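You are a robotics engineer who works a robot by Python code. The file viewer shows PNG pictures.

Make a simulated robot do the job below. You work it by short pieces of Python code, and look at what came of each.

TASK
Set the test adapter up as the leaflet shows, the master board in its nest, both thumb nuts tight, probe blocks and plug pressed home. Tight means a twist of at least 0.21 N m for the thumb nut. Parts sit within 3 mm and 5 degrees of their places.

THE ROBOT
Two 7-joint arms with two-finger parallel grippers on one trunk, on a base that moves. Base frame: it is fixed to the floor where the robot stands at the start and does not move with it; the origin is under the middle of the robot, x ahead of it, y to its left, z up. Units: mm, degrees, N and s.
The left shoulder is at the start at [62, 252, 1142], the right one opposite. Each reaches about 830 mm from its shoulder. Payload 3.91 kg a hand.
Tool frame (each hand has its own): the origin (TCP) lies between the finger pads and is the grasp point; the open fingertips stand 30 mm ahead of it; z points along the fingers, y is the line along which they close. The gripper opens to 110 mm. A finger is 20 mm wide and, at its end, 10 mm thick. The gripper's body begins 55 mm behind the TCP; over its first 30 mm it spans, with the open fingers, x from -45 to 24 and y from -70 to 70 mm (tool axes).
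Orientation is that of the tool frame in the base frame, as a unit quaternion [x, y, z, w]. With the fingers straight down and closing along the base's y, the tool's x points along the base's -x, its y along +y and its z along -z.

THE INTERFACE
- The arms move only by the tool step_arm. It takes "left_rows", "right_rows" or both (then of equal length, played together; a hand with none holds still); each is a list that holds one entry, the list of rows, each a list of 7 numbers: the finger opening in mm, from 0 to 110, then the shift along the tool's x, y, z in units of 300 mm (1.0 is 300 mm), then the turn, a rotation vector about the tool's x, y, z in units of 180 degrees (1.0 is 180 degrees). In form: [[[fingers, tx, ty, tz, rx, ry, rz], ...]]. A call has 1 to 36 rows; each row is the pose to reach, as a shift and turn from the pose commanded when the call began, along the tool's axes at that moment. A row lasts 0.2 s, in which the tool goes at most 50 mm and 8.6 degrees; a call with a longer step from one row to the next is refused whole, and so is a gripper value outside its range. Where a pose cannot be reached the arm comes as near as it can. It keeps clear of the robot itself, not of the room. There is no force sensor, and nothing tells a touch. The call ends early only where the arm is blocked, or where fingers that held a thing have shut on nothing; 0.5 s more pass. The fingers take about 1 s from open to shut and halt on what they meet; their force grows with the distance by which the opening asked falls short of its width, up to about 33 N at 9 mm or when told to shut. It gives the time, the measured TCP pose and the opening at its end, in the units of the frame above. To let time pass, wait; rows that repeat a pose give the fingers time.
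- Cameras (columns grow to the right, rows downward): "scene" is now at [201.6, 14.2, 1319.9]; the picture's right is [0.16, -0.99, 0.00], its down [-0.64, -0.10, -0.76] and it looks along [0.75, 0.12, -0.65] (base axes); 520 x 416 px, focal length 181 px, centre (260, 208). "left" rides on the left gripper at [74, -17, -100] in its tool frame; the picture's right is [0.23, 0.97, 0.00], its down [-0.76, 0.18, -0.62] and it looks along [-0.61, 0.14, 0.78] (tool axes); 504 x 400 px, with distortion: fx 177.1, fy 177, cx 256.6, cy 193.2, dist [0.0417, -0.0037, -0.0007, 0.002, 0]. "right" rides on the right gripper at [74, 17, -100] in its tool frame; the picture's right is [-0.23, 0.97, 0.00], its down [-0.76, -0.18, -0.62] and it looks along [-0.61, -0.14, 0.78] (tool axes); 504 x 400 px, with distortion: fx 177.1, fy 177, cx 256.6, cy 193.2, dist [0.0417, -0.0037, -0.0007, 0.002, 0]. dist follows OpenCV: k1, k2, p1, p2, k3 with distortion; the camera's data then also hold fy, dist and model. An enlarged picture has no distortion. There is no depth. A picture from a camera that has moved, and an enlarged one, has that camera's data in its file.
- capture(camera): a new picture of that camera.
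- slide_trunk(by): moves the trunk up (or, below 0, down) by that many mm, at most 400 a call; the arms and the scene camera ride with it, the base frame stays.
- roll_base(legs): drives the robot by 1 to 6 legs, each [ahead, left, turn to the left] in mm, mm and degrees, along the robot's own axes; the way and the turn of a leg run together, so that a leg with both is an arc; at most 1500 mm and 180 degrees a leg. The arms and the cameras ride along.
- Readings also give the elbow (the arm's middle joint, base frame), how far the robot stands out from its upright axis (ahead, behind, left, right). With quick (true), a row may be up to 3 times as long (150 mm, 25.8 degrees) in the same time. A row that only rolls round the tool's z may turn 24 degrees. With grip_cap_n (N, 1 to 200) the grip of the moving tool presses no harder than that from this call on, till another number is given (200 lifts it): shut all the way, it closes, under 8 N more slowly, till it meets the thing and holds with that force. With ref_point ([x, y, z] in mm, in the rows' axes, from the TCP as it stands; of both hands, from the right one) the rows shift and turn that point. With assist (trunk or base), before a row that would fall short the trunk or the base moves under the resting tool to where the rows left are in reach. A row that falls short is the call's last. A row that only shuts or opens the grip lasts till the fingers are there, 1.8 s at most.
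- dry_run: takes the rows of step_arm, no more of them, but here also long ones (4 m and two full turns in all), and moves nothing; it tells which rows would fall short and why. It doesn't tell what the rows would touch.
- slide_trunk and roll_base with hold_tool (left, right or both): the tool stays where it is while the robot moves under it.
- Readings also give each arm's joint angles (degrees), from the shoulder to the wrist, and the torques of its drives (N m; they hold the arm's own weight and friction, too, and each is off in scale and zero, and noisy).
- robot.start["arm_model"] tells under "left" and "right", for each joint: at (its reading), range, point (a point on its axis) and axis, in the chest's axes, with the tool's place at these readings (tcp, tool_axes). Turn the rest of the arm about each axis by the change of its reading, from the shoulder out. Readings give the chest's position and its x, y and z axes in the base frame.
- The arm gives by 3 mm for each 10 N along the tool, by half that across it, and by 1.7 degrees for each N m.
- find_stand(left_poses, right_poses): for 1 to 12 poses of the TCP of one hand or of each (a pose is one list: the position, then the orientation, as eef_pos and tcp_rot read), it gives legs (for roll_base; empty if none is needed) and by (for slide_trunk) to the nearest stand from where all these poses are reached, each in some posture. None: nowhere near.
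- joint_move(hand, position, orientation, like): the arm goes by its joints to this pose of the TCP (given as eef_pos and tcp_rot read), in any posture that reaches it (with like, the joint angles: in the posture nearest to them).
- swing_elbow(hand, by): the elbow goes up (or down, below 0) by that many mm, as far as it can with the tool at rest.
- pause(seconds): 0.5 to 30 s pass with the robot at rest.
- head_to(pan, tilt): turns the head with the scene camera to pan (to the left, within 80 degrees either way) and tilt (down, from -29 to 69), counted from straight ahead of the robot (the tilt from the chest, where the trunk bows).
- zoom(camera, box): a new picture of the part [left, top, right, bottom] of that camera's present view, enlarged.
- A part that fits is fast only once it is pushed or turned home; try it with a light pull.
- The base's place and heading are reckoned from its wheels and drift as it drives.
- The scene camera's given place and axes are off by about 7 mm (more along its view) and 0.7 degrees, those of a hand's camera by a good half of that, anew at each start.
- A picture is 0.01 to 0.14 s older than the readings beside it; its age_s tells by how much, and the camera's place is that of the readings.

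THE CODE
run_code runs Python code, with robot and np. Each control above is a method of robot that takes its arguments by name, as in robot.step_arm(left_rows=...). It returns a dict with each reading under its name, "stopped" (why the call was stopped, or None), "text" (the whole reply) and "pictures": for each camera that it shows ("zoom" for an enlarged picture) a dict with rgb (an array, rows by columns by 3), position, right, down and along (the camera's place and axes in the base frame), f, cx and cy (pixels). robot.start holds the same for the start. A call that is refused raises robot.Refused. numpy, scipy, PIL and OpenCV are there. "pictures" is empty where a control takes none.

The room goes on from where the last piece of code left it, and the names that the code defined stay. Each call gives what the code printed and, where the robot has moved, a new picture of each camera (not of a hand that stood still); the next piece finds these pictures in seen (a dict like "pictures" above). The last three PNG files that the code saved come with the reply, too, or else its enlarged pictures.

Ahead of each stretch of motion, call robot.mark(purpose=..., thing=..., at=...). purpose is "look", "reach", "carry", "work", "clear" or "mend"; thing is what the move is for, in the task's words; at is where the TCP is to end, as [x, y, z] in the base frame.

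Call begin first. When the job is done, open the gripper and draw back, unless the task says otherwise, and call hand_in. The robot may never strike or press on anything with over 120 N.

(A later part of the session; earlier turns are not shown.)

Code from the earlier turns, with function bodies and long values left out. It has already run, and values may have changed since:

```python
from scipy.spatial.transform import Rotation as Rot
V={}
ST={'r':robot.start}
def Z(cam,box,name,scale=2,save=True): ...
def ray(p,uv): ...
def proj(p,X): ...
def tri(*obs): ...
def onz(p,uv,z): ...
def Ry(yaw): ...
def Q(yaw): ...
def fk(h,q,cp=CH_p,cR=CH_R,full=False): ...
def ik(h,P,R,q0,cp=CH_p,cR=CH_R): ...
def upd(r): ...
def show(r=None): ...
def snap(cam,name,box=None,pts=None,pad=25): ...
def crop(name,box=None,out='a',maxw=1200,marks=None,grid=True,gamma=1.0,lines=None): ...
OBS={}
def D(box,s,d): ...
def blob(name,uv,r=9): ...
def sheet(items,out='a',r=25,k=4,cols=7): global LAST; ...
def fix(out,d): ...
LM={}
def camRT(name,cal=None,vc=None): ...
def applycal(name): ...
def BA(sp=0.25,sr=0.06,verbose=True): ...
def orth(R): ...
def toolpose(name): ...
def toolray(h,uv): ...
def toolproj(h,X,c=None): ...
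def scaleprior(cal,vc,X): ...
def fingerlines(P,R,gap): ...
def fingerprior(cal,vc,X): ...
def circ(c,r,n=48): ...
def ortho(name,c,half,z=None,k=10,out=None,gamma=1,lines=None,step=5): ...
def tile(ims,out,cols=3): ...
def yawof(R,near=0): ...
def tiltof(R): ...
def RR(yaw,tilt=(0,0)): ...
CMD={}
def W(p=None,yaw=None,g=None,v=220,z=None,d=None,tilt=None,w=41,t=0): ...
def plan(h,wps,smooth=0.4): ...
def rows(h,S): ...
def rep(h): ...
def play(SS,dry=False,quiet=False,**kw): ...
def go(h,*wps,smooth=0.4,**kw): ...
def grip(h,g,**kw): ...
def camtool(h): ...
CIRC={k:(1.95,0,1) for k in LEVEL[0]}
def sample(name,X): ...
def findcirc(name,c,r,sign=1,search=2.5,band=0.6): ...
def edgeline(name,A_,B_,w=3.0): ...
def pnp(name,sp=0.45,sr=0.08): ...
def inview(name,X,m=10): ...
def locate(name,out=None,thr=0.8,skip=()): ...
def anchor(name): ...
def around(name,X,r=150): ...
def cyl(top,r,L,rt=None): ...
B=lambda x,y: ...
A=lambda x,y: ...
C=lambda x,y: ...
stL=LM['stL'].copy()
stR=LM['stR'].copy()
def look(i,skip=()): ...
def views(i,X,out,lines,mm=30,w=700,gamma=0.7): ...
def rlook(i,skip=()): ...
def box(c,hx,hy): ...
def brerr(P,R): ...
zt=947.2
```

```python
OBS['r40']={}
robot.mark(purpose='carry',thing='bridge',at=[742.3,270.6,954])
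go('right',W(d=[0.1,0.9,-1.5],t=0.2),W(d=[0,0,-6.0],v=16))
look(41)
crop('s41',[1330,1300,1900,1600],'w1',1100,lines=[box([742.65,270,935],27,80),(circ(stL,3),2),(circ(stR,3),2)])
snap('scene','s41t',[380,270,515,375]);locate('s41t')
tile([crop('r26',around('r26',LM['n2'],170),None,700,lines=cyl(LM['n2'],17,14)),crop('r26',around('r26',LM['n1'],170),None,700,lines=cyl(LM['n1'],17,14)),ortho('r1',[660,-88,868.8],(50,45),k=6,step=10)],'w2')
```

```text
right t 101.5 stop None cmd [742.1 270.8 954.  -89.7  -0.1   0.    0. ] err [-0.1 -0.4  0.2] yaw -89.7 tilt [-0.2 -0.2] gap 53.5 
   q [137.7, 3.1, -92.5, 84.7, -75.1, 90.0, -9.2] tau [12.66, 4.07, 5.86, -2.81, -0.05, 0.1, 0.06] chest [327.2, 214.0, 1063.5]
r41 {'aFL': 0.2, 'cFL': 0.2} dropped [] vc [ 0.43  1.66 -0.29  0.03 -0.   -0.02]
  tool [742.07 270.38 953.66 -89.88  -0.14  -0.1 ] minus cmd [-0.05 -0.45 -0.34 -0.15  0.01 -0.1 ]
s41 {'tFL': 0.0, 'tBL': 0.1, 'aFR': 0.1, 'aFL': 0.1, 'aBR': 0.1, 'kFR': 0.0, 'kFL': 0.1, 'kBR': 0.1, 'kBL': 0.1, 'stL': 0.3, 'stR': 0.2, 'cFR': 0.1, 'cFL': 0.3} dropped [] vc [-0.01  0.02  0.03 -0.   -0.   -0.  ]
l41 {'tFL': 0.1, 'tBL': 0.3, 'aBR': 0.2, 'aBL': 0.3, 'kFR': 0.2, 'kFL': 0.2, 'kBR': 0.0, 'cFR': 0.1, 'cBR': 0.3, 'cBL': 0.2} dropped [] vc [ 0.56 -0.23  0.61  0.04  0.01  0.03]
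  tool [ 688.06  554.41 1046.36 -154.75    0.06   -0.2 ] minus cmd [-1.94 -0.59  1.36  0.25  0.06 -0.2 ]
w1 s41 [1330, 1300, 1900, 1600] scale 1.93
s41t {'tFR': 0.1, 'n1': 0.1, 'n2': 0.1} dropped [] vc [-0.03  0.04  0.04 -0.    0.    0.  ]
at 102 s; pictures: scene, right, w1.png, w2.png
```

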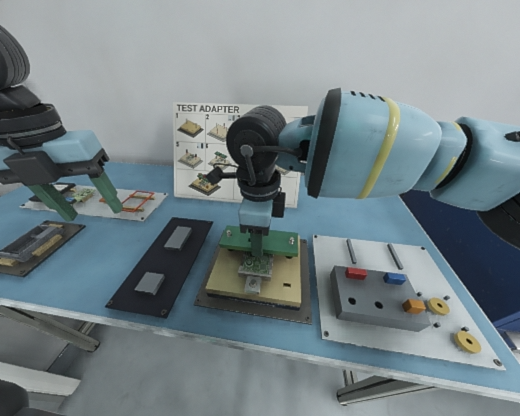

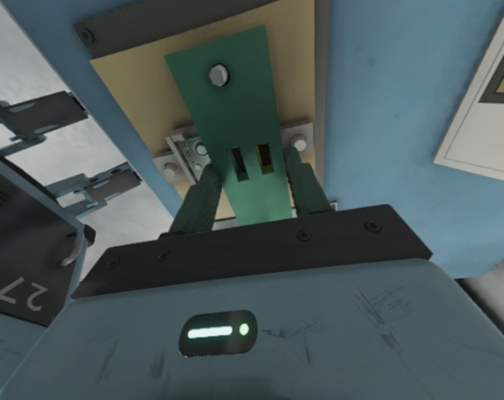

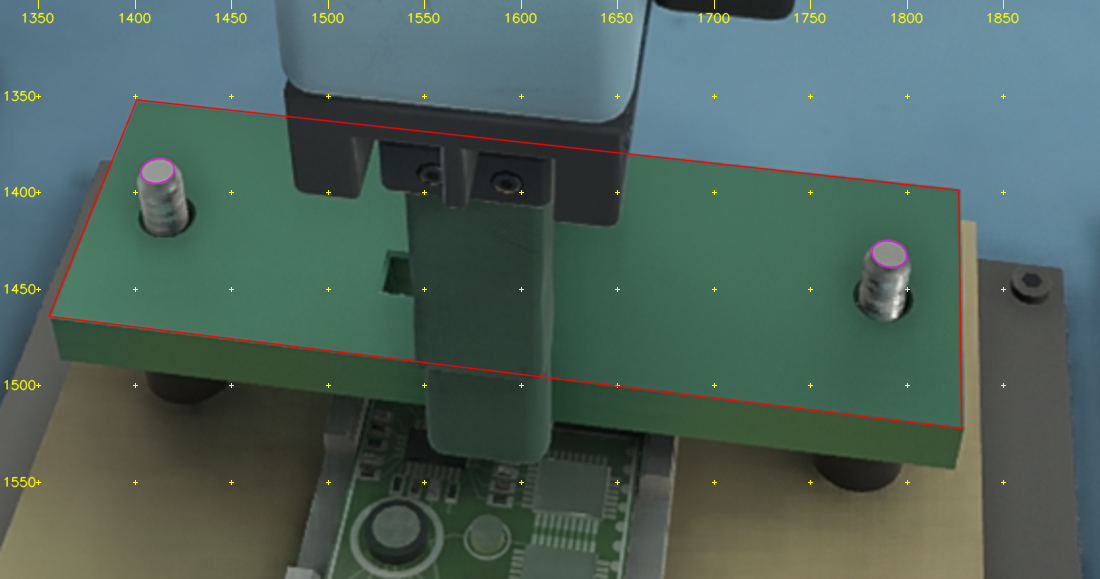

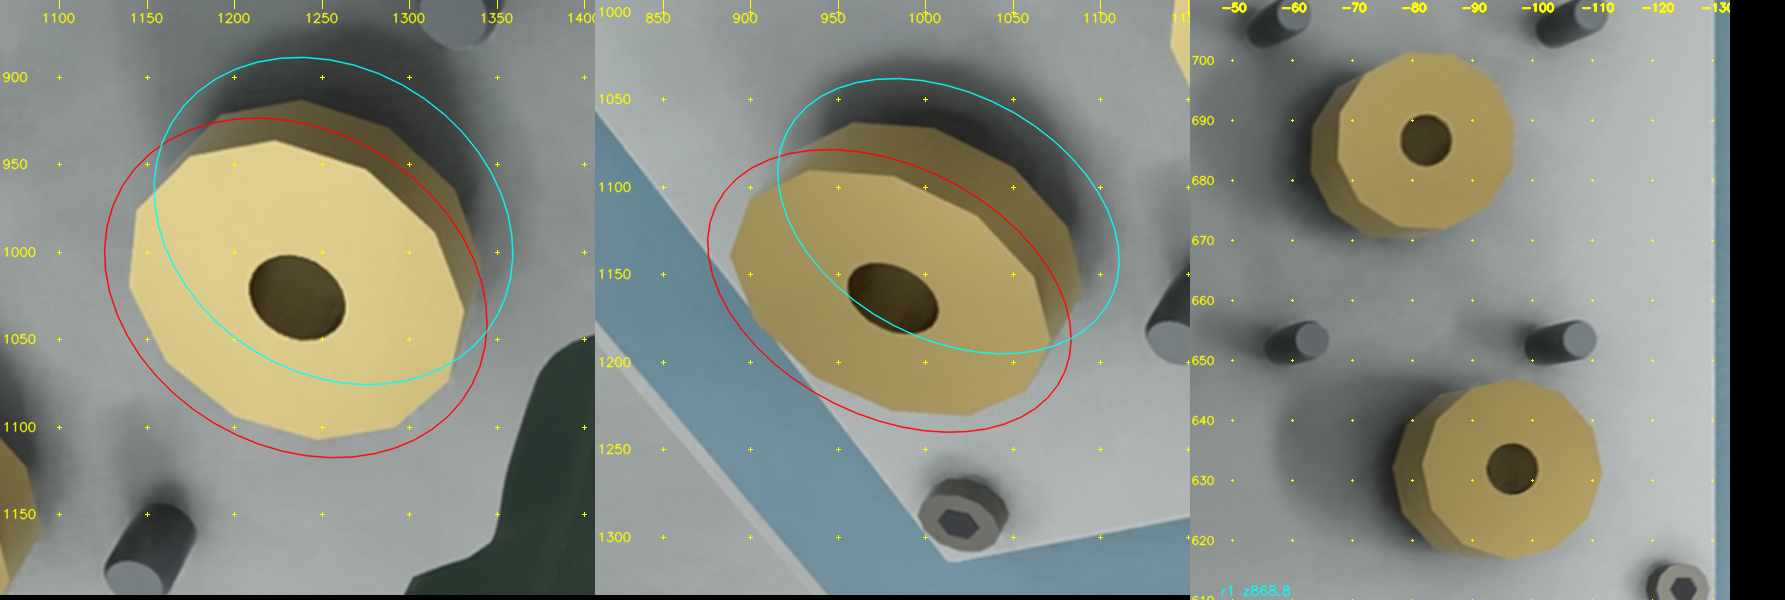

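```python
def nutangle(name,c,r=14.75):
    """angle (mod 30) of the flats' normals, by edge contrast of a 12-gon on the top face"""
    best=[]
    for a in np.arange(0,30,0.5):
        n=np.radians(a+30*np.arange(12));N=np.stack([np.cos(n),np.sin(n),0*n],1);Tn=np.stack([-np.sin(n),np.cos(n),0*n],1)
        s=np.linspace(-3.6,3.6,13);sc=[]
        for ap in(14.3,14.45,14.6):
            X=np.array(c)+N[:,None]*ap+Tn[:,None]*s[None,:,None]
            d=np.linalg.norm(sample(name,X+0.15*N[:,None])-sample(name,X-0.15*N[:,None]),axis=2);sc.append(d.mean(1))
        best.append(np.max(sc,0).mean())
    return np.argmax(best)*0.5,round(float(max(best)/min(best)),2)
n1=LM['n1'].copy();n2=LM['n2'].copy()
print([nutangle(n,n2) for n in('r26','r27','r6')],[nutangle(n,n1) for n in('r26','r27','r6')])
print(robot.capture(camera='right').keys())
robot.mark(purpose='clear',thing='bridge',at=[742,270,1000])
grip('right',66,quiet=True)
robot.mark(purpose='reach',thing='first thumb nut',at=[n2[0],n2[1],889.8])
wp=[W(z=1002,v=120),W([715,100,1002],-47),W([n2[0],n2[1]+3,975],-3,42,tilt=(0,0)),W([n2[0],n2[1],906],v=100)]
rr=robot.dry_run(right_rows=rows('right',plan('right',wp)))['text'];print(rr);assert 'every row' in rr
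go('right',*wp)
look(42,skip=('n2',))
P,R=toolpose('r42');c=findcirc('r42',n2,4.1);print(c,c[0]-P,nutangle('r42',c[0]))
tile([crop('r42',[1100,750,2050,1400],None,800,lines=fingerlines(P,R,42)+[circ(n2,15)]),crop('s42',[1250,1300,1900,1850],None,700)],'w2')
```

```text
[(np.float64(27.5), 2.38), (np.float64(27.0), 2.56), (np.float64(27.0), 1.9)] [(np.float64(12.0), 1.92), (np.float64(11.5), 1.99), (np.float64(12.0), 2.14)]
dict_keys(['stopped', 'text', 'taken', 'pictures'])
every row is in reach
right t 106.2 stop None cmd [686.4 -82.4 906.   -3.    0.    0.   42. ] err [-0.8  0.8 -0.3] yaw -3.1 tilt [ 0. -0.] gap 43.9 
   q [124.5, 65.7, -83.9, 125.2, -84.9, 95.8, -117.4] tau [8.48, -0.72, 5.14, -0.67, -0.02, 0.02, 0.12] chest [327.1, 213.9, 1063.6]
r42 {'tFR': 0.1, 'tBL': 0.2} dropped [] vc [-0.82 -1.31 -0.37 -0.02  0.02 -0.08]
  tool [684.61 -82.47 905.4   -3.08   0.12  -0.09] minus cmd [-1.83 -0.1  -0.6  -0.08  0.12 -0.09]
s42 {'tFL': 0.0, 'tBL': 0.1, 'aFR': 0.0, 'aFL': 0.0, 'aBR': 0.1, 'kFR': 0.0, 'kFL': 0.1, 'kBR': 0.1, 'kBL': 0.1, 'stL': 0.3, 'stR': 0.2, 'cFR': 0.1, 'cFL': 0.3} dropped [] vc [ 0.01  0.03 -0.    0.   -0.   -0.  ]
l42 {'tFL': 0.1, 'tBL': 0.3, 'aBR': 0.2, 'aBL': 0.3, 'kFR': 0.3, 'kFL': 0.1, 'kBR': 0.0, 'stR': 0.1, 'cFR': 0.1, 'cBR': 0.3, 'cBL': 0.2} dropped [] vc [ 0.53 -0.25  0.62  0.04  0.01  0.03]
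  tool [ 687.93  554.29 1046.36 -154.75    0.07   -0.2 ] minus cmd [-2.07 -0.71  1.36  0.25  0.07 -0.2 ]
(array([686.44681132, -82.41927877, 868.73190751]), 0.8138233423233032, np.float64(4.267706417180597)) [  1.83764545   0.05410349 -36.67067208] (np.float64(27.5), 2.01)
at 106 s; pictures: scene, right, w2.png
```

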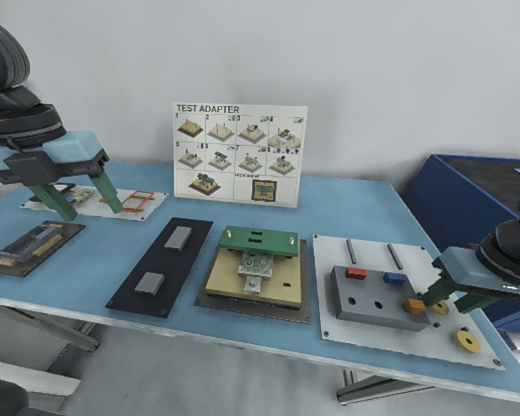

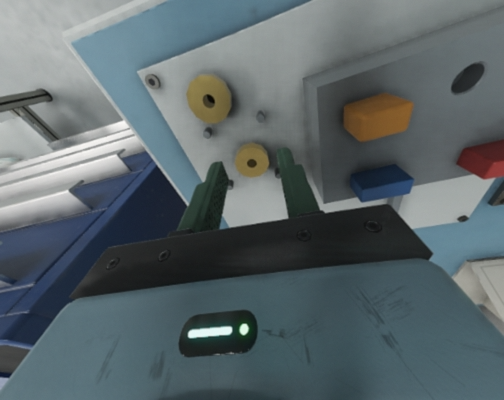

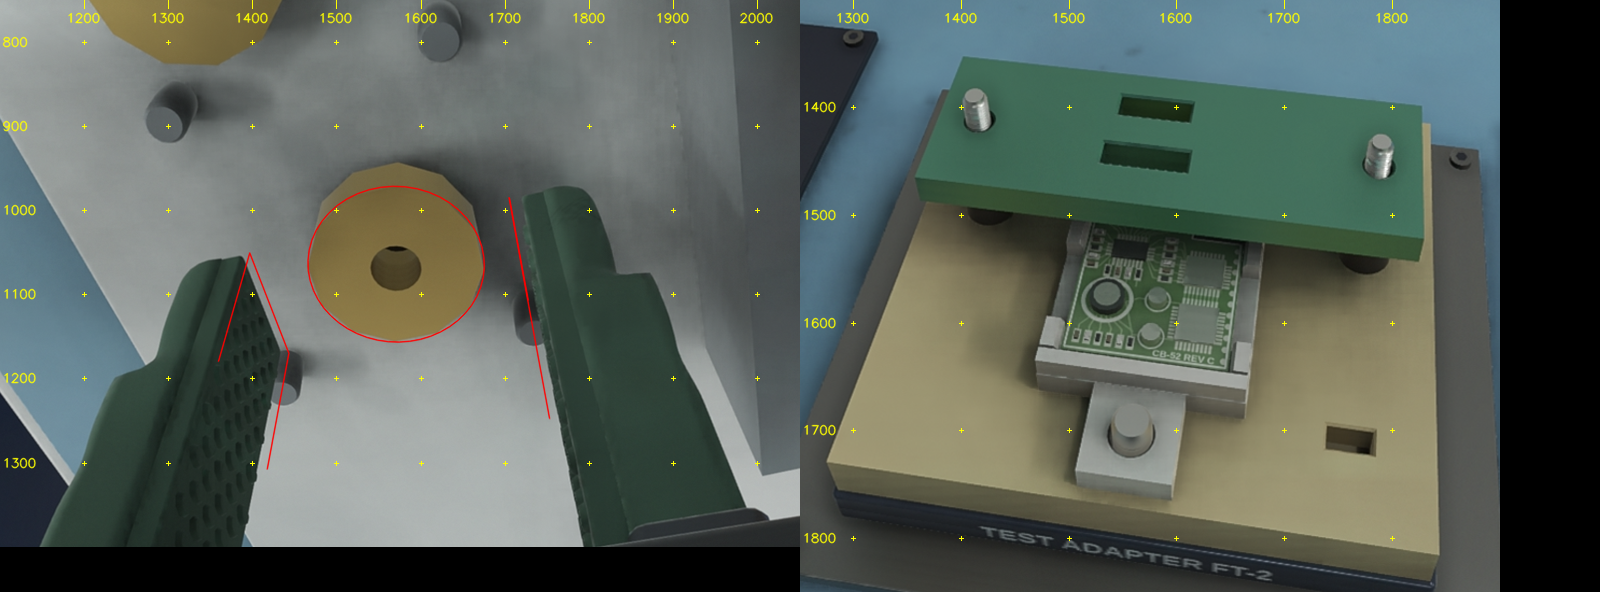

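```python
CIRC.pop('n2')
go('right',W(d=[1.2,0,-6],v=35),W(d=[0,0,-9.8],v=35))
P,R=rlook(43);c=findcirc('r43',n2,4.2);off=R.T@(c[0]-P);print(c,off)
if abs(off[0])>0.7:
    go('right',W(d=R@[0.8*off[0],0.8*off[1],0],t=0.2),smooth=0.2)
grip('right',0,grip_cap_n=12)
P,R=rlook(44);c=findcirc('r44',n2,4.2);off=R.T@(c[0]-P);print(c,off)
assert 27<ST['r']['right_finger_gap']<31
robot.mark(purpose='carry',thing='first thumb nut',at=[stL[0],stL[1],981])
tg=stL+[0,0,14+5]-Ry(60)@off
wp=[W(z=965,v=130),W([700,0,1005],12),W([tg[0],tg[1]-6,1005],58),W(tg,60,v=45)]
rr=robot.dry_run(right_rows=rows('right',plan('right',wp)))['text'];print(rr);assert 'every row' in rr
r=go('right',*wp);print([l for l in r['text'].split('\n') if 'allow' in l])
look(45,skip=('stL',))
P,R=toolpose('r45');T=P+R@off;Bm=P+R@(off+[0,0,14]);print(T,Bm,stL-Bm)
views(45,stL+[0,0,10],'w3',[circ(T,15),circ(T,4.2),(circ(T-[0,0,10],15),1),(circ(stL,3),2)],mm=30,w=650)
```

```text
right t 107.5 stop None cmd [687.6 -82.4 890.2  -3.    0.    0.   42. ] err [-0.6  1.5 -0.4] yaw -3.1 tilt [ 0. -0.] gap 43.9 
   q [122.6, 65.7, -84.6, 125.2, -87.1, 94.1, -117.6] tau [8.26, 0.15, 5.03, -0.35, -0.07, 0.0, 0.11] chest [327.1, 213.8, 1063.6]
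r43 {'tFR': 0.0, 'tBL': 0.1} dropped [] vc [-0.54 -0.06 -0.17 -0.01  0.02  0.02]
  tool [686.2  -82.24 889.74  -3.13   0.15  -0.05] minus cmd [-1.44  0.14 -0.46 -0.13  0.15 -0.05]
(array([686.47055191, -82.34517885, 868.73190751]), 0.9354825615882874, np.float64(4.255094037021453)) [-0.25776    -0.14847093 21.00310206]
right t 109.2 stop None cmd [687.6 -82.4 890.2  -3.    0.    0.    0. ] err [-0.6  1.6 -0.4] yaw -3.1 tilt [ 0. -0.] gap 29.4 
   q [122.6, 65.7, -84.6, 125.3, -87.1, 94.1, -117.6] tau [8.27, 0.25, 5.05, -0.77, -0.01, 0.04, 0.07] chest [327.1, 213.9, 1063.6]
r44 {'tFR': 0.0, 'tBL': 0.1} dropped [] vc [-0.51 -0.05 -0.2  -0.01  0.02  0.02]
  tool [686.14 -82.13 889.71  -3.11   0.13  -0.05] minus cmd [-1.5   0.25 -0.49 -0.11  0.13 -0.05]
(array([686.50071596, -81.87748114, 868.73190751]), 0.923202395439148, np.float64(4.257468766082223)) [-0.32916643  0.22125925 20.98215222]
every row is in reach
right t 113.0 stop None cmd [741.5 335.8 987.2  60.    0.    0.    0. ] err [-1.2 -0.8  0.4] yaw 59.7 tilt [-0.1 -0.2] gap 29.4 
   q [135.6, -9.0, -83.6, 69.7, -79.8, 98.5, -159.8] tau [12.0, 4.59, 5.1, -1.47, -0.04, 0.02, 0.13] chest [326.3, 212.7, 1064.1]
["right joints allow a turn about the tool's z of: [270.0, -10.0]"]
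r45 {'tBL': 0.4, 'aFL': 0.1, 'kFR': 0.1, 'kFL': 0.2, 'kBR': 0.1, 'cFL': 0.5} dropped [] vc [ 1.48 -0.06 -0.11  0.04 -0.   -0.1 ]
  tool [740.88 334.35 986.96  59.7   -0.26  -0.14] minus cmd [-0.66 -1.42 -0.23 -0.3  -0.26 -0.14]
s45 {'tFL': 0.0, 'tBL': 0.1, 'aFR': 0.0, 'aFL': 0.1, 'aBR': 0.1, 'kFR': 0.1, 'kFL': 0.1, 'kBR': 0.0, 'kBL': 0.0, 'stR': 0.2, 'cFR': 0.1, 'cFL': 0.2} dropped [] vc [ 0.02  0.02 -0.02  0.01  0.   -0.  ]
l45 {'tFL': 0.1, 'tBL': 0.3, 'aBR': 0.2, 'aBL': 0.3, 'kFR': 0.3, 'kFL': 0.2, 'kBR': 0.0, 'stR': 0.1, 'cFR': 0.1, 'cBR': 0.3, 'cBL': 0.2} dropped [] vc [ 0.5  -0.22  0.57  0.04  0.01  0.03]
  tool [ 687.98  554.33 1046.31 -154.76    0.07   -0.19] minus cmd [-2.02 -0.67  1.31  0.24  0.07 -0.19]
[740.90828146 334.64408112 965.97142154] [740.94155599 334.57951912 951.97160995] [ 0.57583353  1.58061491 -4.76496121]
at 113 s; pictures: scene, right, w3.png
```

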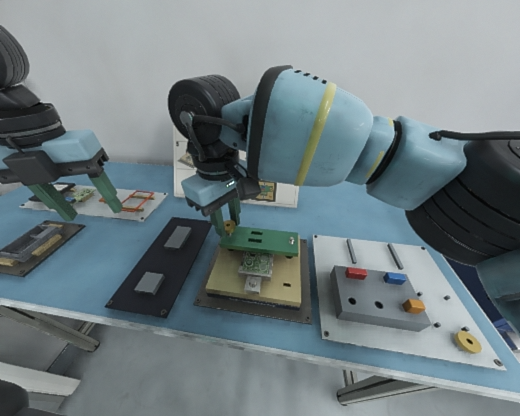

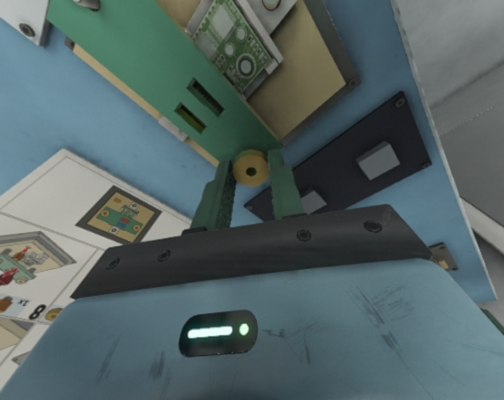

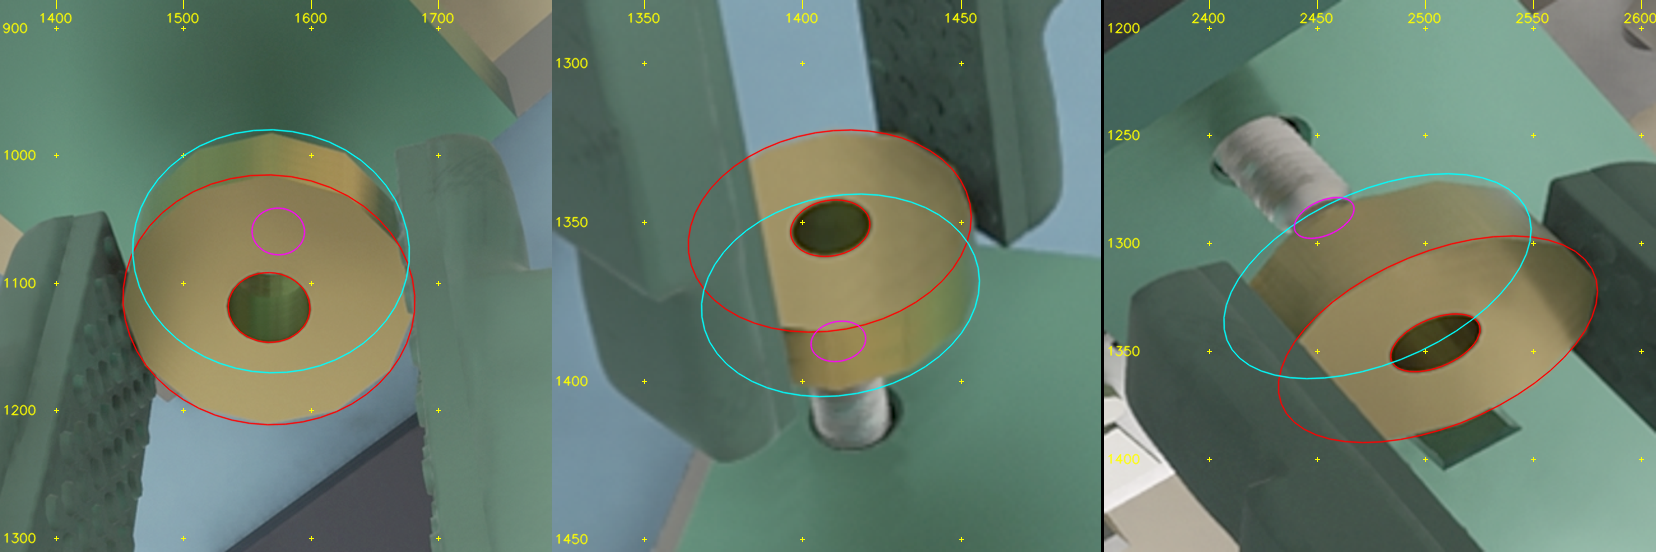

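```python
go('right',W(d=[0.45,1.2,-3.2],tilt=(0.15,0.1),v=12))
P,R=rlook(46,('stL',));e=stL-(P+R@(off+[0,0,14]));print(e);assert np.abs(e[:2]).max()<1.2
go('right',W(d=[0.7*e[0],0.7*e[1],-0.7],t=0.25),W(d=[0,0,e[2]+0.7-5],v=12))
look(47,skip=('stL',))
P,R=toolpose('r47');T=P+R@off;Bm=P+R@(off+[0,0,14]);print(T,Bm,stL-Bm)
views(47,stL+[0,0,5],'w3',[circ(T,15),circ(T,4.2),(circ(T-[0,0,10],15),1),(circ(stL,3),2)],mm=26,w=550)
```

```text
right t 114.1 stop None cmd [742.  337.  984.   60.    0.1   0.1   0. ] err [-0.3 -0.4 -1. ] yaw 60.2 tilt [ 0.2 -0. ] gap 29.4 
   q [135.0, -9.1, -83.7, 69.5, -80.1, 97.9, -160.5] tau [11.89, 4.26, 4.9, -1.36, -0.06, 0.0, 0.08] chest [326.3, 212.7, 1064.1]
r46 {'tBL': 0.1, 'aFL': 0.1, 'kFR': 0.2, 'kFL': 0.4, 'kBR': 0.2, 'cFL': 0.6} dropped [] vc [ 1.02 -0.09  0.61 -0.01  0.01 -0.  ]
  tool [742.47 336.17 982.94  60.17   0.26  -0.08] minus cmd [ 0.47 -0.8  -1.05  0.17  0.11 -0.18]
[-0.96926104 -0.56099069 -0.75014101]
right t 115.5 stop None cmd [741.3 336.6 978.2  60.    0.1   0.1   0. ] err [-0.4 -0.5 -0. ] yaw 60.2 tilt [ 0.2 -0.1] gap 29.4 
   q [134.6, -9.0, -84.0, 70.1, -80.4, 97.5, -160.2] tau [12.03, 4.29, 4.88, -1.41, -0.07, 0.02, 0.09] chest [326.3, 212.7, 1064.1]
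r47 {'tBL': 0.3, 'aFL': 0.1, 'kFR': 0.3, 'kFL': 0.4, 'kBR': 0.2, 'cFL': 0.7} dropped [] vc [ 0.   -0.47  0.1   0.04  0.08 -0.05]
  tool [741.8  335.96 978.24  60.14   0.26  -0.09] minus cmd [ 0.49 -0.61  0.    0.14  0.11 -0.19]
s47 {'tFL': 0.1, 'tBL': 0.1, 'aFR': 0.1, 'aFL': 0.1, 'aBR': 0.1, 'kFR': 0.1, 'kFL': 0.1, 'kBR': 0.1, 'kBL': 0.0, 'stR': 0.1, 'cFR': 0.1, 'cFL': 0.2} dropped [] vc [ 0.06 -0.04 -0.02  0.    0.   -0.  ]
l47 {'tFL': 0.1, 'tBL': 0.2, 'aBR': 0.2, 'aBL': 0.3, 'kFR': 0.2, 'kFL': 0.2, 'kBR': 0.0, 'cFR': 0.1, 'cBR': 0.3, 'cBL': 0.2} dropped [] vc [ 0.5  -0.26  0.57  0.04  0.01  0.03]
  tool [ 688.    554.3  1046.31 -154.75    0.07   -0.2 ] minus cmd [-2.   -0.7   1.31  0.25  0.07 -0.2 ]
[741.80793666 336.45017222 957.26288157] [741.83041865 336.51369083 943.26304372] [-0.31302913 -0.35355679  3.94360503]
at 115 s; pictures: scene, right, w3.png
```

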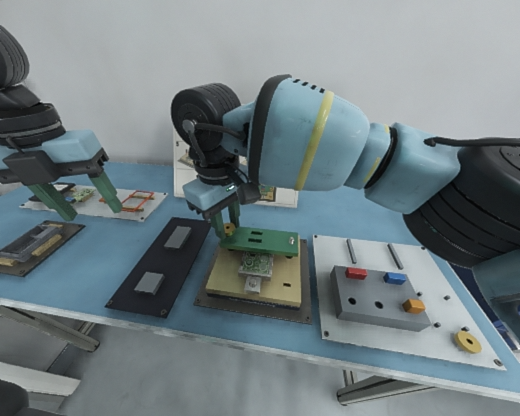

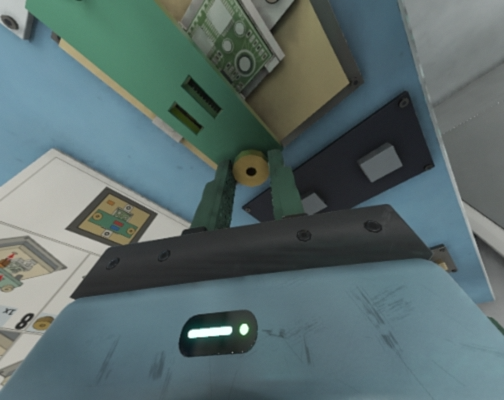

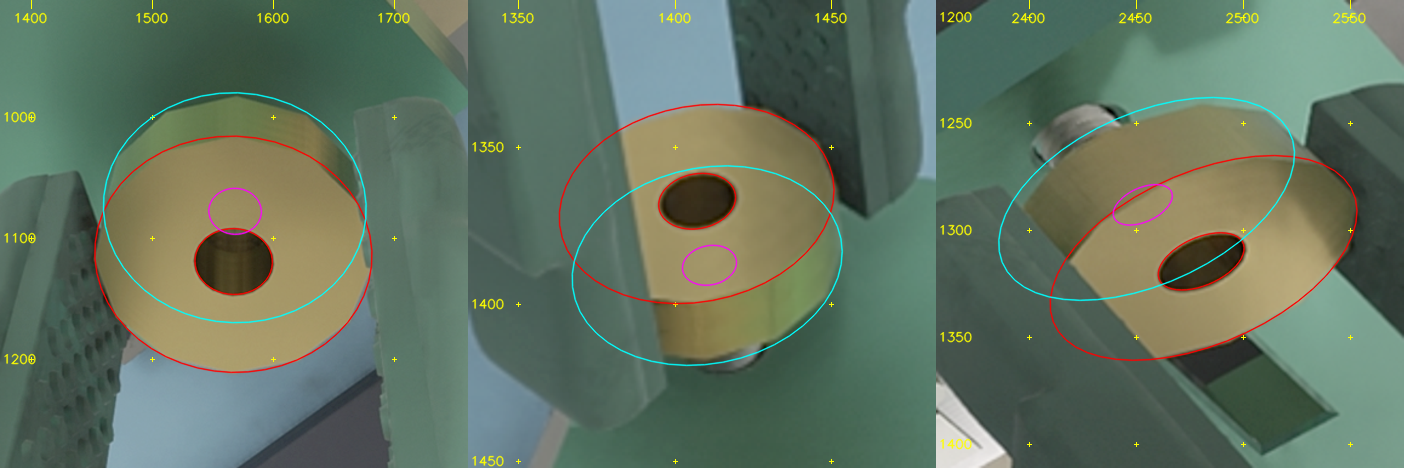

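```python
def nuttop(i,guess,cams='rsl'):
    o=[]
    for c in cams:
        n=c+str(i);f=findcirc(n,guess,4.2,search=3.5)
        if f[0] is not None and f[1]>0.7 and abs(f[2]-4.22)<0.3: o.append((n,proj(n,f[0])))
    if len(o)>=2:
        A_=np.zeros((3,3));b=np.zeros(3)
        for p,uv in o:
            q,d=ray(p,uv);M=np.eye(3)-np.outer(d,d);A_+=M;b+=M@q
        X=np.linalg.solve(A_,b);print('nut top',X.round(2),[n for n,_ in o],tri(*o)[1]);return X
    print('nut seen in',o)
go('right',W(d=[-0.15,-0.15,-4],v=10))
look(48,skip=('stL',))
P,R=toolpose('r48');T=P+R@off;print(T);nuttop(48,T)
views(48,stL+[0,0,5],'w3',[circ(T,15),circ(T,4.2),(circ(T-[0,0,10],15),1),(circ(stL,3),2)],mm=26,w=550)
```

```text
right t 116.5 stop None cmd [741.2 336.4 974.2  60.    0.1   0.1   0. ] err [ 1.  -0.9  0.3] yaw 60.2 tilt [0.3 0. ] gap 29.4 
   q [134.3, -8.8, -84.1, 70.5, -80.6, 97.2, -160.0] tau [11.25, 2.67, 4.32, -1.93, -0.12, 0.18, 0.13] chest [326.1, 212.7, 1064.1]
r48 {'tBL': 0.2, 'aFL': 0.1, 'kFR': 0.2, 'kFL': 0.4, 'kBR': 0.1, 'cFL': 0.6} dropped [] vc [ 0.13  0.46 -0.51  0.03  0.06  0.  ]
  tool [741.47 335.56 975.19  60.15   0.35  -0.07] minus cmd [ 0.31 -0.86  0.96  0.15  0.2  -0.17]
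s48 {'tFL': 0.0, 'tBL': 0.1, 'aFR': 0.0, 'aFL': 0.1, 'aBR': 0.1, 'kFR': 0.1, 'kFL': 0.1, 'kBR': 0.1, 'kBL': 0.0, 'stR': 0.3, 'cFR': 0.1, 'cFL': 0.2} dropped [] vc [ 0.02 -0.03 -0.04  0.01  0.   -0.01]
l48 {'tFL': 0.1, 'tBL': 0.3, 'aBR': 0.2, 'aBL': 0.3, 'kFR': 0.2, 'kFL': 0.2, 'kBR': 0.0, 'cFR': 0.1, 'cBR': 0.3, 'cBL': 0.2} dropped [] vc [ 0.5  -0.23  0.59  0.04  0.01  0.03]
  tool [ 687.81  554.32 1046.42 -154.75    0.07   -0.21] minus cmd [-2.19 -0.68  1.42  0.25  0.07 -0.21]
[741.46780273 336.0816433  954.21448444]
nut top [741.44 336.04 953.89] ['r48', 's48', 'l48'] [0.0, 0.0, 0.0]
at 117 s; pictures: scene, right, w3.png
```

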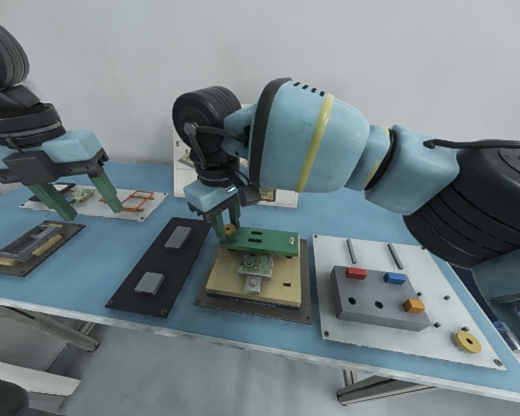

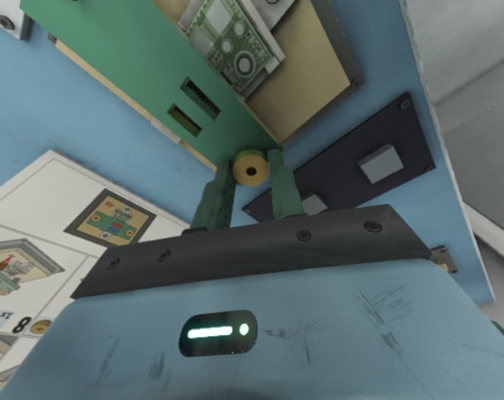

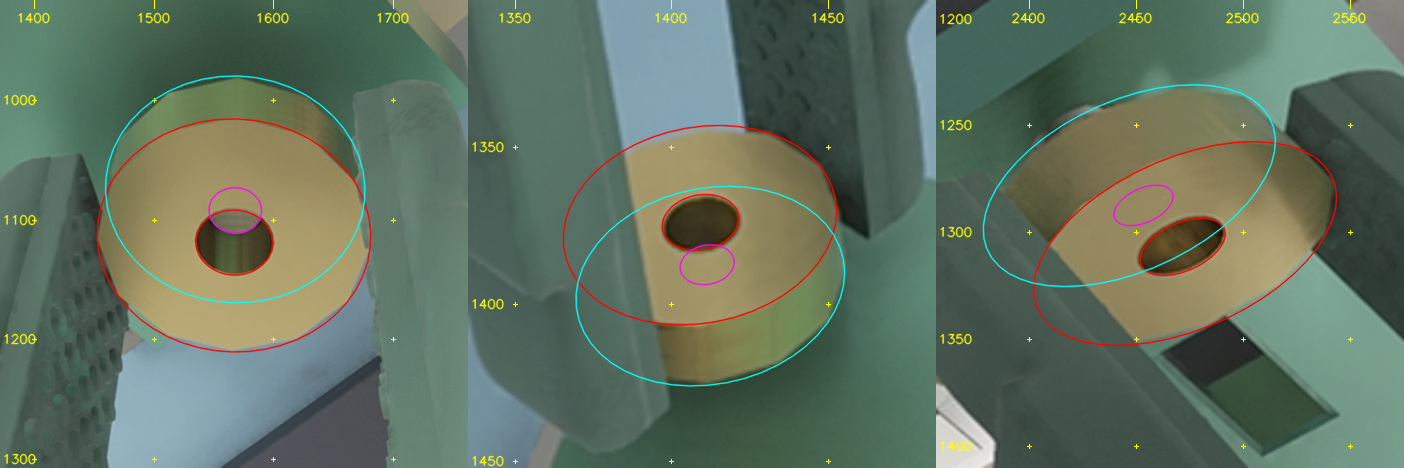

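```python
def rows(h,S):
    c=CMD[h];Rc=RR(c[3],c[4:6]);out=[];prev=np.zeros(3)
    for s in S:
        rv=Rot.from_matrix(Rc.T@RR(s[3],s[4:6])).as_rotvec()/np.pi;n=np.linalg.norm(rv)
        if n>1e-6:
            alt=rv/n*(n-2)
            if np.linalg.norm(alt-prev)<np.linalg.norm(rv-prev): rv=alt
        prev=rv
        out.append([float(np.clip(s[6],0,110))]+np.round(Rc.T@(s[:3]-c[:3])/300,8).tolist()+np.round(rv,8).tolist())
    return [out]
robot.mark(purpose='work',thing='first thumb nut',at=[stL[0],stL[1],970])
wp=[W(d=[0,0,-1.5],yaw=-270,w=112)]
S=plan('right',wp);print(len(S),np.abs(np.diff(S[:,3])).max())
rr=robot.dry_run(right_rows=rows('right',S))['text'];print(rr)
if 'every row' in rr:
    try:
        r=go('right',*wp);print([l for l in r['text'].split('\n') if 'allow' in l])
        look(49,skip=('stL',))
        P,R=toolpose('r49');T=P+R@off;print(T);X=nuttop(49,T);print(nutangle('r49',X))
        views(49,stL+[0,0,5],'w3',[circ(T,15),circ(T,4.2),(circ(T-[0,0,10],15),1),(circ(stL,3),2)],mm=26,w=550)
    except robot.Refused as ex: print('refused',ex)
```

```text
17 22.04705882352951
every row is in reach
right t 120.3 stop None cmd [ 741.2  336.4  972.7 -270.     0.1    0.1    0. ] err [-1.1  0.1  1.7] yaw -270.3 tilt [ 0.2 -0.2] gap 29.4 
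   q [145.2, -9.1, -99.0, 70.5, -65.0, 85.9, 167.0] tau [11.07, 6.0, 3.72, -3.38, 0.08, 0.0, 0.12] chest [326.0, 212.6, 1064.2]
["right joints allow a turn about the tool's z of: [0.0, -340.0]"]
r49 {'kFR': 0.5, 'cFL': 0.3, 'cBL': 0.4} dropped [] vc [ 1.89  0.42  0.15  0.04  0.01 -0.07]
  tool [ 741.55  335.82  973.52 -270.28    0.16   -0.17] minus cmd [ 0.38 -0.6   0.78 -0.28  0.01 -0.27]
s49 {'tFL': 0.0, 'tBL': 0.1, 'aFR': 0.0, 'aFL': 0.1, 'aBR': 0.1, 'kFR': 0.1, 'kFL': 0.1, 'kBR': 0.0, 'kBL': 0.0, 'stR': 0.2, 'cFR': 0.1, 'cFL': 0.2} dropped [] vc [ 0.02  0.02 -0.02  0.01  0.   -0.01]
l49 {'tFL': 0.2, 'tBL': 0.3, 'aBR': 0.2, 'aBL': 0.3, 'kFR': 0.2, 'kFL': 0.2, 'kBR': 0.0, 'cFR': 0.1, 'cBR': 0.3, 'cBL': 0.2} dropped [] vc [ 0.52 -0.24  0.59  0.03  0.01  0.03]
  tool [ 687.74  554.31 1046.42 -154.75    0.07   -0.21] minus cmd [-2.26 -0.69  1.42  0.25  0.07 -0.21]
[741.39074333 336.21382297 952.53471121]
nut top [741.42 336.18 952.86] ['r49', 'l49'] [0.0, 0.0]
(np.float64(1.5), 2.33)
at 120 s; pictures: scene, right, w3.png
```

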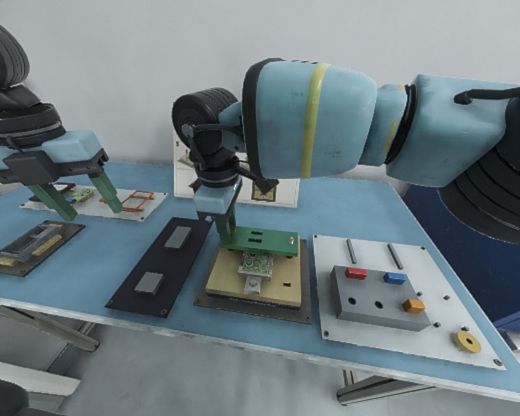

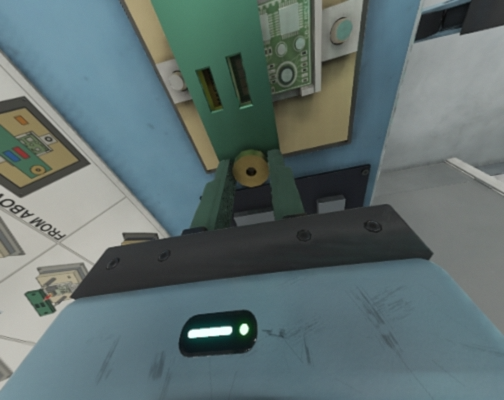

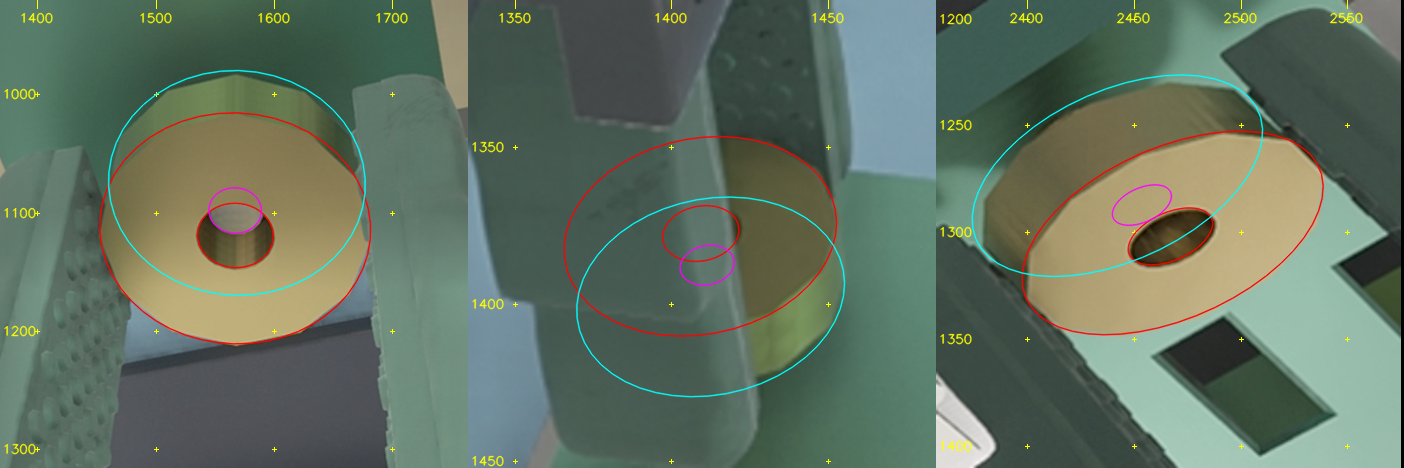

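```python
def seq(h,parts):
    c=CMD[h].copy();out=[]
    for p in parts:
        if np.isscalar(p): s=CMD[h].copy();s[6]=p;S=s[None]
        else: S=plan(h,p)
        out.append(S);CMD[h]=S[-1].copy()
    CMD[h]=c;return np.vstack(out)
def stroke(y0=60,y1=-270,d=(0,0,0),**kw):
    return play({'right':seq('right',[39,[W(yaw=y0,d=list(d),w=112)],0,[W(d=[0,0,-1.25*(y0-y1)/360],yaw=y1,w=112)]])},**kw)
for i in(50,51):
    stroke(d=(-0.1,0.25,0) if i==50 else (0,0,0))
    look(i,skip=('stL',));Xn=nuttop(i,X-[0,0,1.15]);print('travel',X[2]-Xn[2],nutangle('r%d'%i,Xn));dz=X[2]-Xn[2];X=Xn
    if not 0.8<dz<1.5: break
views(i,stL+[0,0,3],'w3',[circ(X,15),circ(X,4.2),(circ(X-[0,0,10],15),1),(circ(stL,3),2)],mm=26,w=550)
```

```text
right t 129.3 stop None cmd [ 741.1  336.7  971.6 -270.     0.1    0.1    0. ] err [0.7 0.4 0.4] yaw -270.2 tilt [ 0.4 -0.1] gap 28.2 
   q [144.5, -8.9, -98.4, 70.9, -65.9, 86.0, 167.3] tau [11.9, 6.31, 4.55, -4.02, 0.12, 0.05, 0.09] chest [326.3, 212.7, 1064.0]
r50 {'kFR': 0.1, 'cFL': 0.2, 'cBL': 0.1} dropped [] vc [ 1.79  0.04 -1.02 -0.01 -0.03 -0.01]
  tool [ 741.58  335.79  971.05 -270.13    0.39   -0.18] minus cmd [ 0.52 -0.89 -0.55 -0.13  0.24 -0.28]
s50 {'tFL': 0.0, 'tBL': 0.1, 'aFR': 0.0, 'aFL': 0.1, 'aBR': 0.1, 'kFR': 0.1, 'kFL': 0.1, 'kBR': 0.1, 'kBL': 0.1, 'stR': 0.2, 'cFR': 0.1, 'cFL': 0.2} dropped [] vc [ 0.01 -0.05  0.04  0.01  0.   -0.  ]
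l50 {'tFL': 0.1, 'tBL': 0.2, 'aBR': 0.2, 'aBL': 0.3, 'kFR': 0.2, 'kFL': 0.2, 'kBR': 0.0, 'cFR': 0.2, 'cBR': 0.3, 'cBL': 0.2} dropped [] vc [ 0.49 -0.29  0.59  0.04  0.01  0.03]
  tool [ 687.98  554.27 1046.33 -154.76    0.07   -0.2 ] minus cmd [-2.02 -0.73  1.33  0.24  0.07 -0.2 ]
nut seen in [('l50', array([2464.19967307, 1300.21367518]))]
Traceback (most recent call last):
  File "code57", line 13, in <module>
    look(i,skip=('stL',));Xn=nuttop(i,X-[0,0,1.15]);print('travel',X[2]-Xn[2],nutangle('r%d'%i,Xn));dz=X[2]-Xn[2];X=Xn
                                                                        ~~^^^
TypeError: 'NoneType' object is not subscriptable
at 129 s; pictures: scene, 2625_zoom.png, 2626_zoom.png, 2627_zoom.png
```

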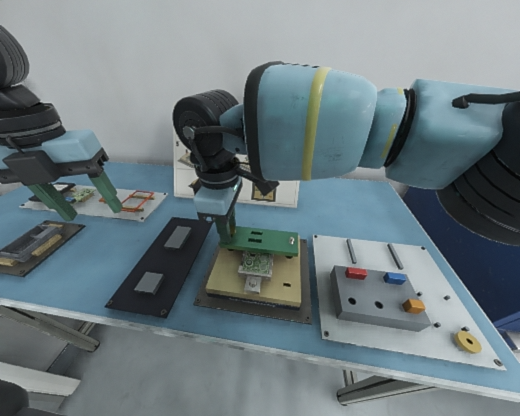

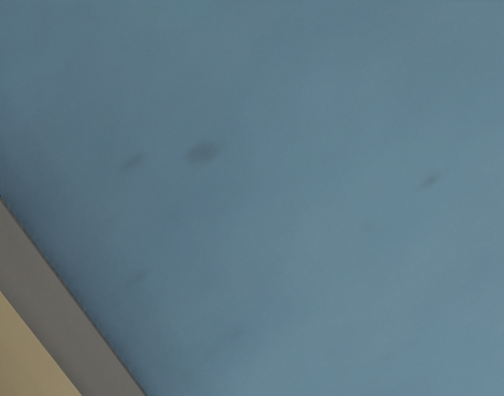

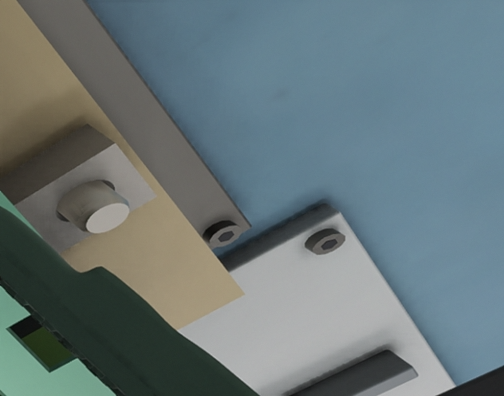

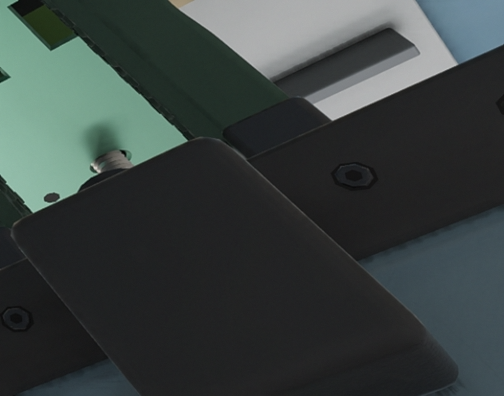

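```python
def nutz(i,st,zg,cams='lsr'):
    out={}
    for c in cams:
        n=c+str(i)
        if n not in V: continue
        f=findcirc(n,[st[0],st[1],zg],4.2,search=3.5)
        if f[0] is not None and f[1]>0.7 and abs(f[2]-4.22)<0.3:
            o,d=ray(n,proj(n,f[0]));t=(st[:2]-o[:2])@d[:2]/(d[:2]@d[:2]);out[c]=round(float(o[2]+t*d[2]),2)
    print(i,'nut z',out);return out
for i,z in[(48,953.9),(49,952.8),(50,951.7)]: o=nutz(i,stL,z)
X=np.r_[stL[:2],o['l']];print(nutangle('r50',X),nutangle('l50',X))
def nviews(i,st,z):
    X=np.r_[st[:2],z];views(i,st+[0,0,3],'n%s'%i,[circ(X,4.2),(circ(st,3),2)],mm=26,w=550)
nviews(50,stL,X[2])
```

```text
48 nut z {'l': 953.96, 's': 953.78, 'r': 953.69}
49 nut z {'l': 952.86, 'r': 952.88}
50 nut z {'l': 951.69}
(np.float64(0.5), 2.03) (np.float64(0.0), 1.85)
at 129 s; pictures: n50.png
```

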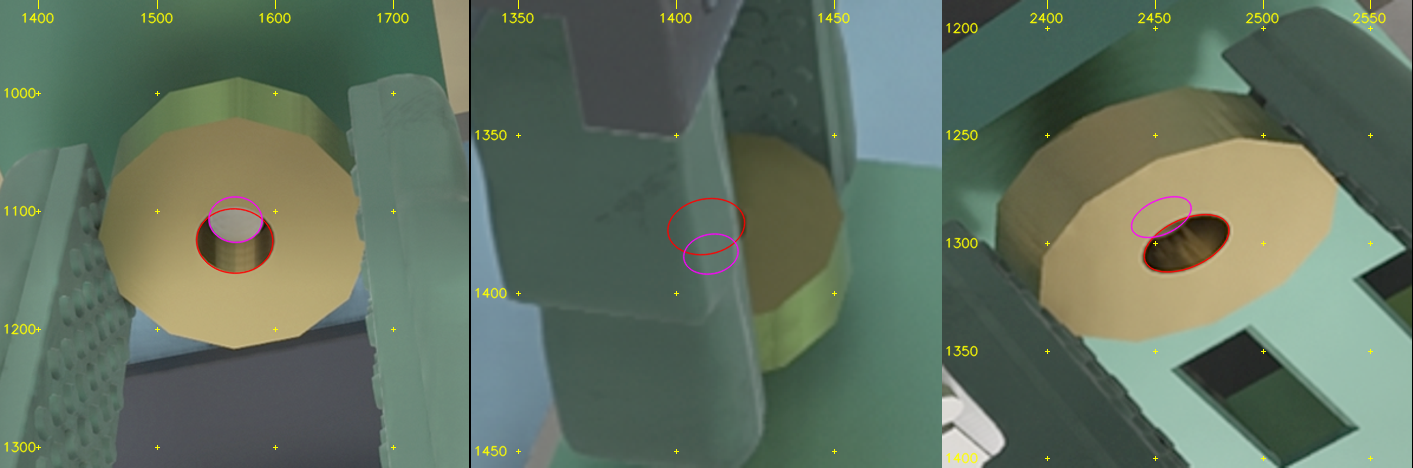

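```python
z=951.69
for i in(51,52):
    stroke(d=(-0.1,0.2,0.3) if i==51 else (0,0,0),grip_cap_n=12)
    look(i,skip=('stL',));zn=nutz(i,stL,z-1.15)['l'];dz=z-zn;z=zn;print('travel',dz,nutangle('r%d'%i,np.r_[stL[:2],z]))
    if not 0.95<dz<1.4: break
nviews(i,stL,z)
```

```text
right t 138.5 stop None cmd [ 741.   336.9  970.7 -270.     0.1    0.1    0. ] err [0.8 0.7 1.1] yaw -270.2 tilt [ 0.2 -0. ] gap 27.5 
   q [143.8, -9.0, -97.7, 70.7, -66.8, 86.7, 167.6] tau [12.17, 5.27, 4.39, -3.92, 0.06, 0.08, 0.13] chest [327.2, 212.6, 1063.0]
r51 {'kFR': 0.4, 'cFL': 0.3, 'cBL': 0.1} dropped [] vc [ 0.52  0.07  0.12  0.   -0.01  0.03]
  tool [ 741.58  336.24  970.8  -270.16    0.19   -0.14] minus cmd [ 0.61 -0.63  0.05 -0.16  0.04 -0.24]
s51 {'tFL': 0.1, 'tBL': 0.1, 'aFR': 0.1, 'aFL': 0.1, 'aBR': 0.1, 'kFR': 0.1, 'kFL': 0.1, 'kBR': 0.0, 'kBL': 0.1, 'stR': 0.2, 'cFR': 0.1, 'cFL': 0.1} dropped [] vc [ 0.02  0.06 -0.02  0.   -0.   -0.01]
l51 {'tFL': 0.1, 'tBL': 0.2, 'aBR': 0.2, 'aBL': 0.3, 'kFR': 0.2, 'kFL': 0.2, 'kBR': 0.0, 'cFR': 0.2, 'cBR': 0.3, 'cBL': 0.2} dropped [] vc [ 0.56 -0.27  0.55  0.04  0.01  0.03]
  tool [ 688.04  554.28 1046.29 -154.75    0.07   -0.19] minus cmd [-1.96 -0.72  1.29  0.25  0.07 -0.19]
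51 nut z {'l': 950.53}
travel 1.1600000000000819 (np.float64(7.5), 2.17)
right t 147.6 stop None cmd [ 741.   336.9  969.6 -270.     0.1    0.1    0. ] err [ 0.3 -0.7  0.1] yaw -270.2 tilt [0.1 0.1] gap 27.5 
   q [143.0, -9.0, -96.8, 70.7, -67.9, 87.5, 167.9] tau [12.32, 3.52, 4.85, -4.08, 0.1, -0.36, 0.15] chest [327.6, 214.6, 1062.9]
r52 {'kFR': 0.5, 'cFL': 0.5, 'cBL': 0.1} dropped [] vc [ 0.95 -0.15 -0.05  0.02  0.01 -0.  ]
  tool [ 741.44  335.47  969.16 -270.23    0.05   -0.16] minus cmd [ 0.47 -1.4  -0.44 -0.23 -0.1  -0.26]
s52 {'tFL': 0.0, 'tBL': 0.0, 'aFR': 0.0, 'aFL': 0.2, 'aBR': 0.1, 'kFR': 0.1, 'kFL': 0.1, 'kBR': 0.2, 'kBL': 0.1, 'stR': 0.2, 'cFR': 0.1, 'cFL': 0.1} dropped [] vc [ 0.07 -0.03 -0.05  0.01  0.   -0.  ]
l52 {'tFL': 0.1, 'tBL': 0.1, 'aBR': 0.1, 'aBL': 0.3, 'kFR': 0.4, 'kFL': 0.2, 'kBR': 0.1, 'cFR': 0.2, 'cBR': 0.2, 'cBL': 0.1} dropped [] vc [ 1.07  0.26 -0.26  0.   -0.09 -0.01]
  tool [ 688.17  553.89 1046.6  -154.76    0.11   -0.15] minus cmd [-1.83 -1.11  1.6   0.24  0.11 -0.15]
52 nut z {}
Traceback (most recent call last):
  File "code59", line 5, in <module>
    look(i,skip=('stL',));zn=nutz(i,stL,z-1.15)['l'];dz=z-zn;z=zn;print('travel',dz,nutangle('r%d'%i,np.r_[stL[:2],z]))
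                             ~~~~~~~~~~~~~~~~~~^^^^^
KeyError: 'l'
at 148 s; pictures: scene, 2746_zoom.png, 2747_zoom.png, 2748_zoom.png
```

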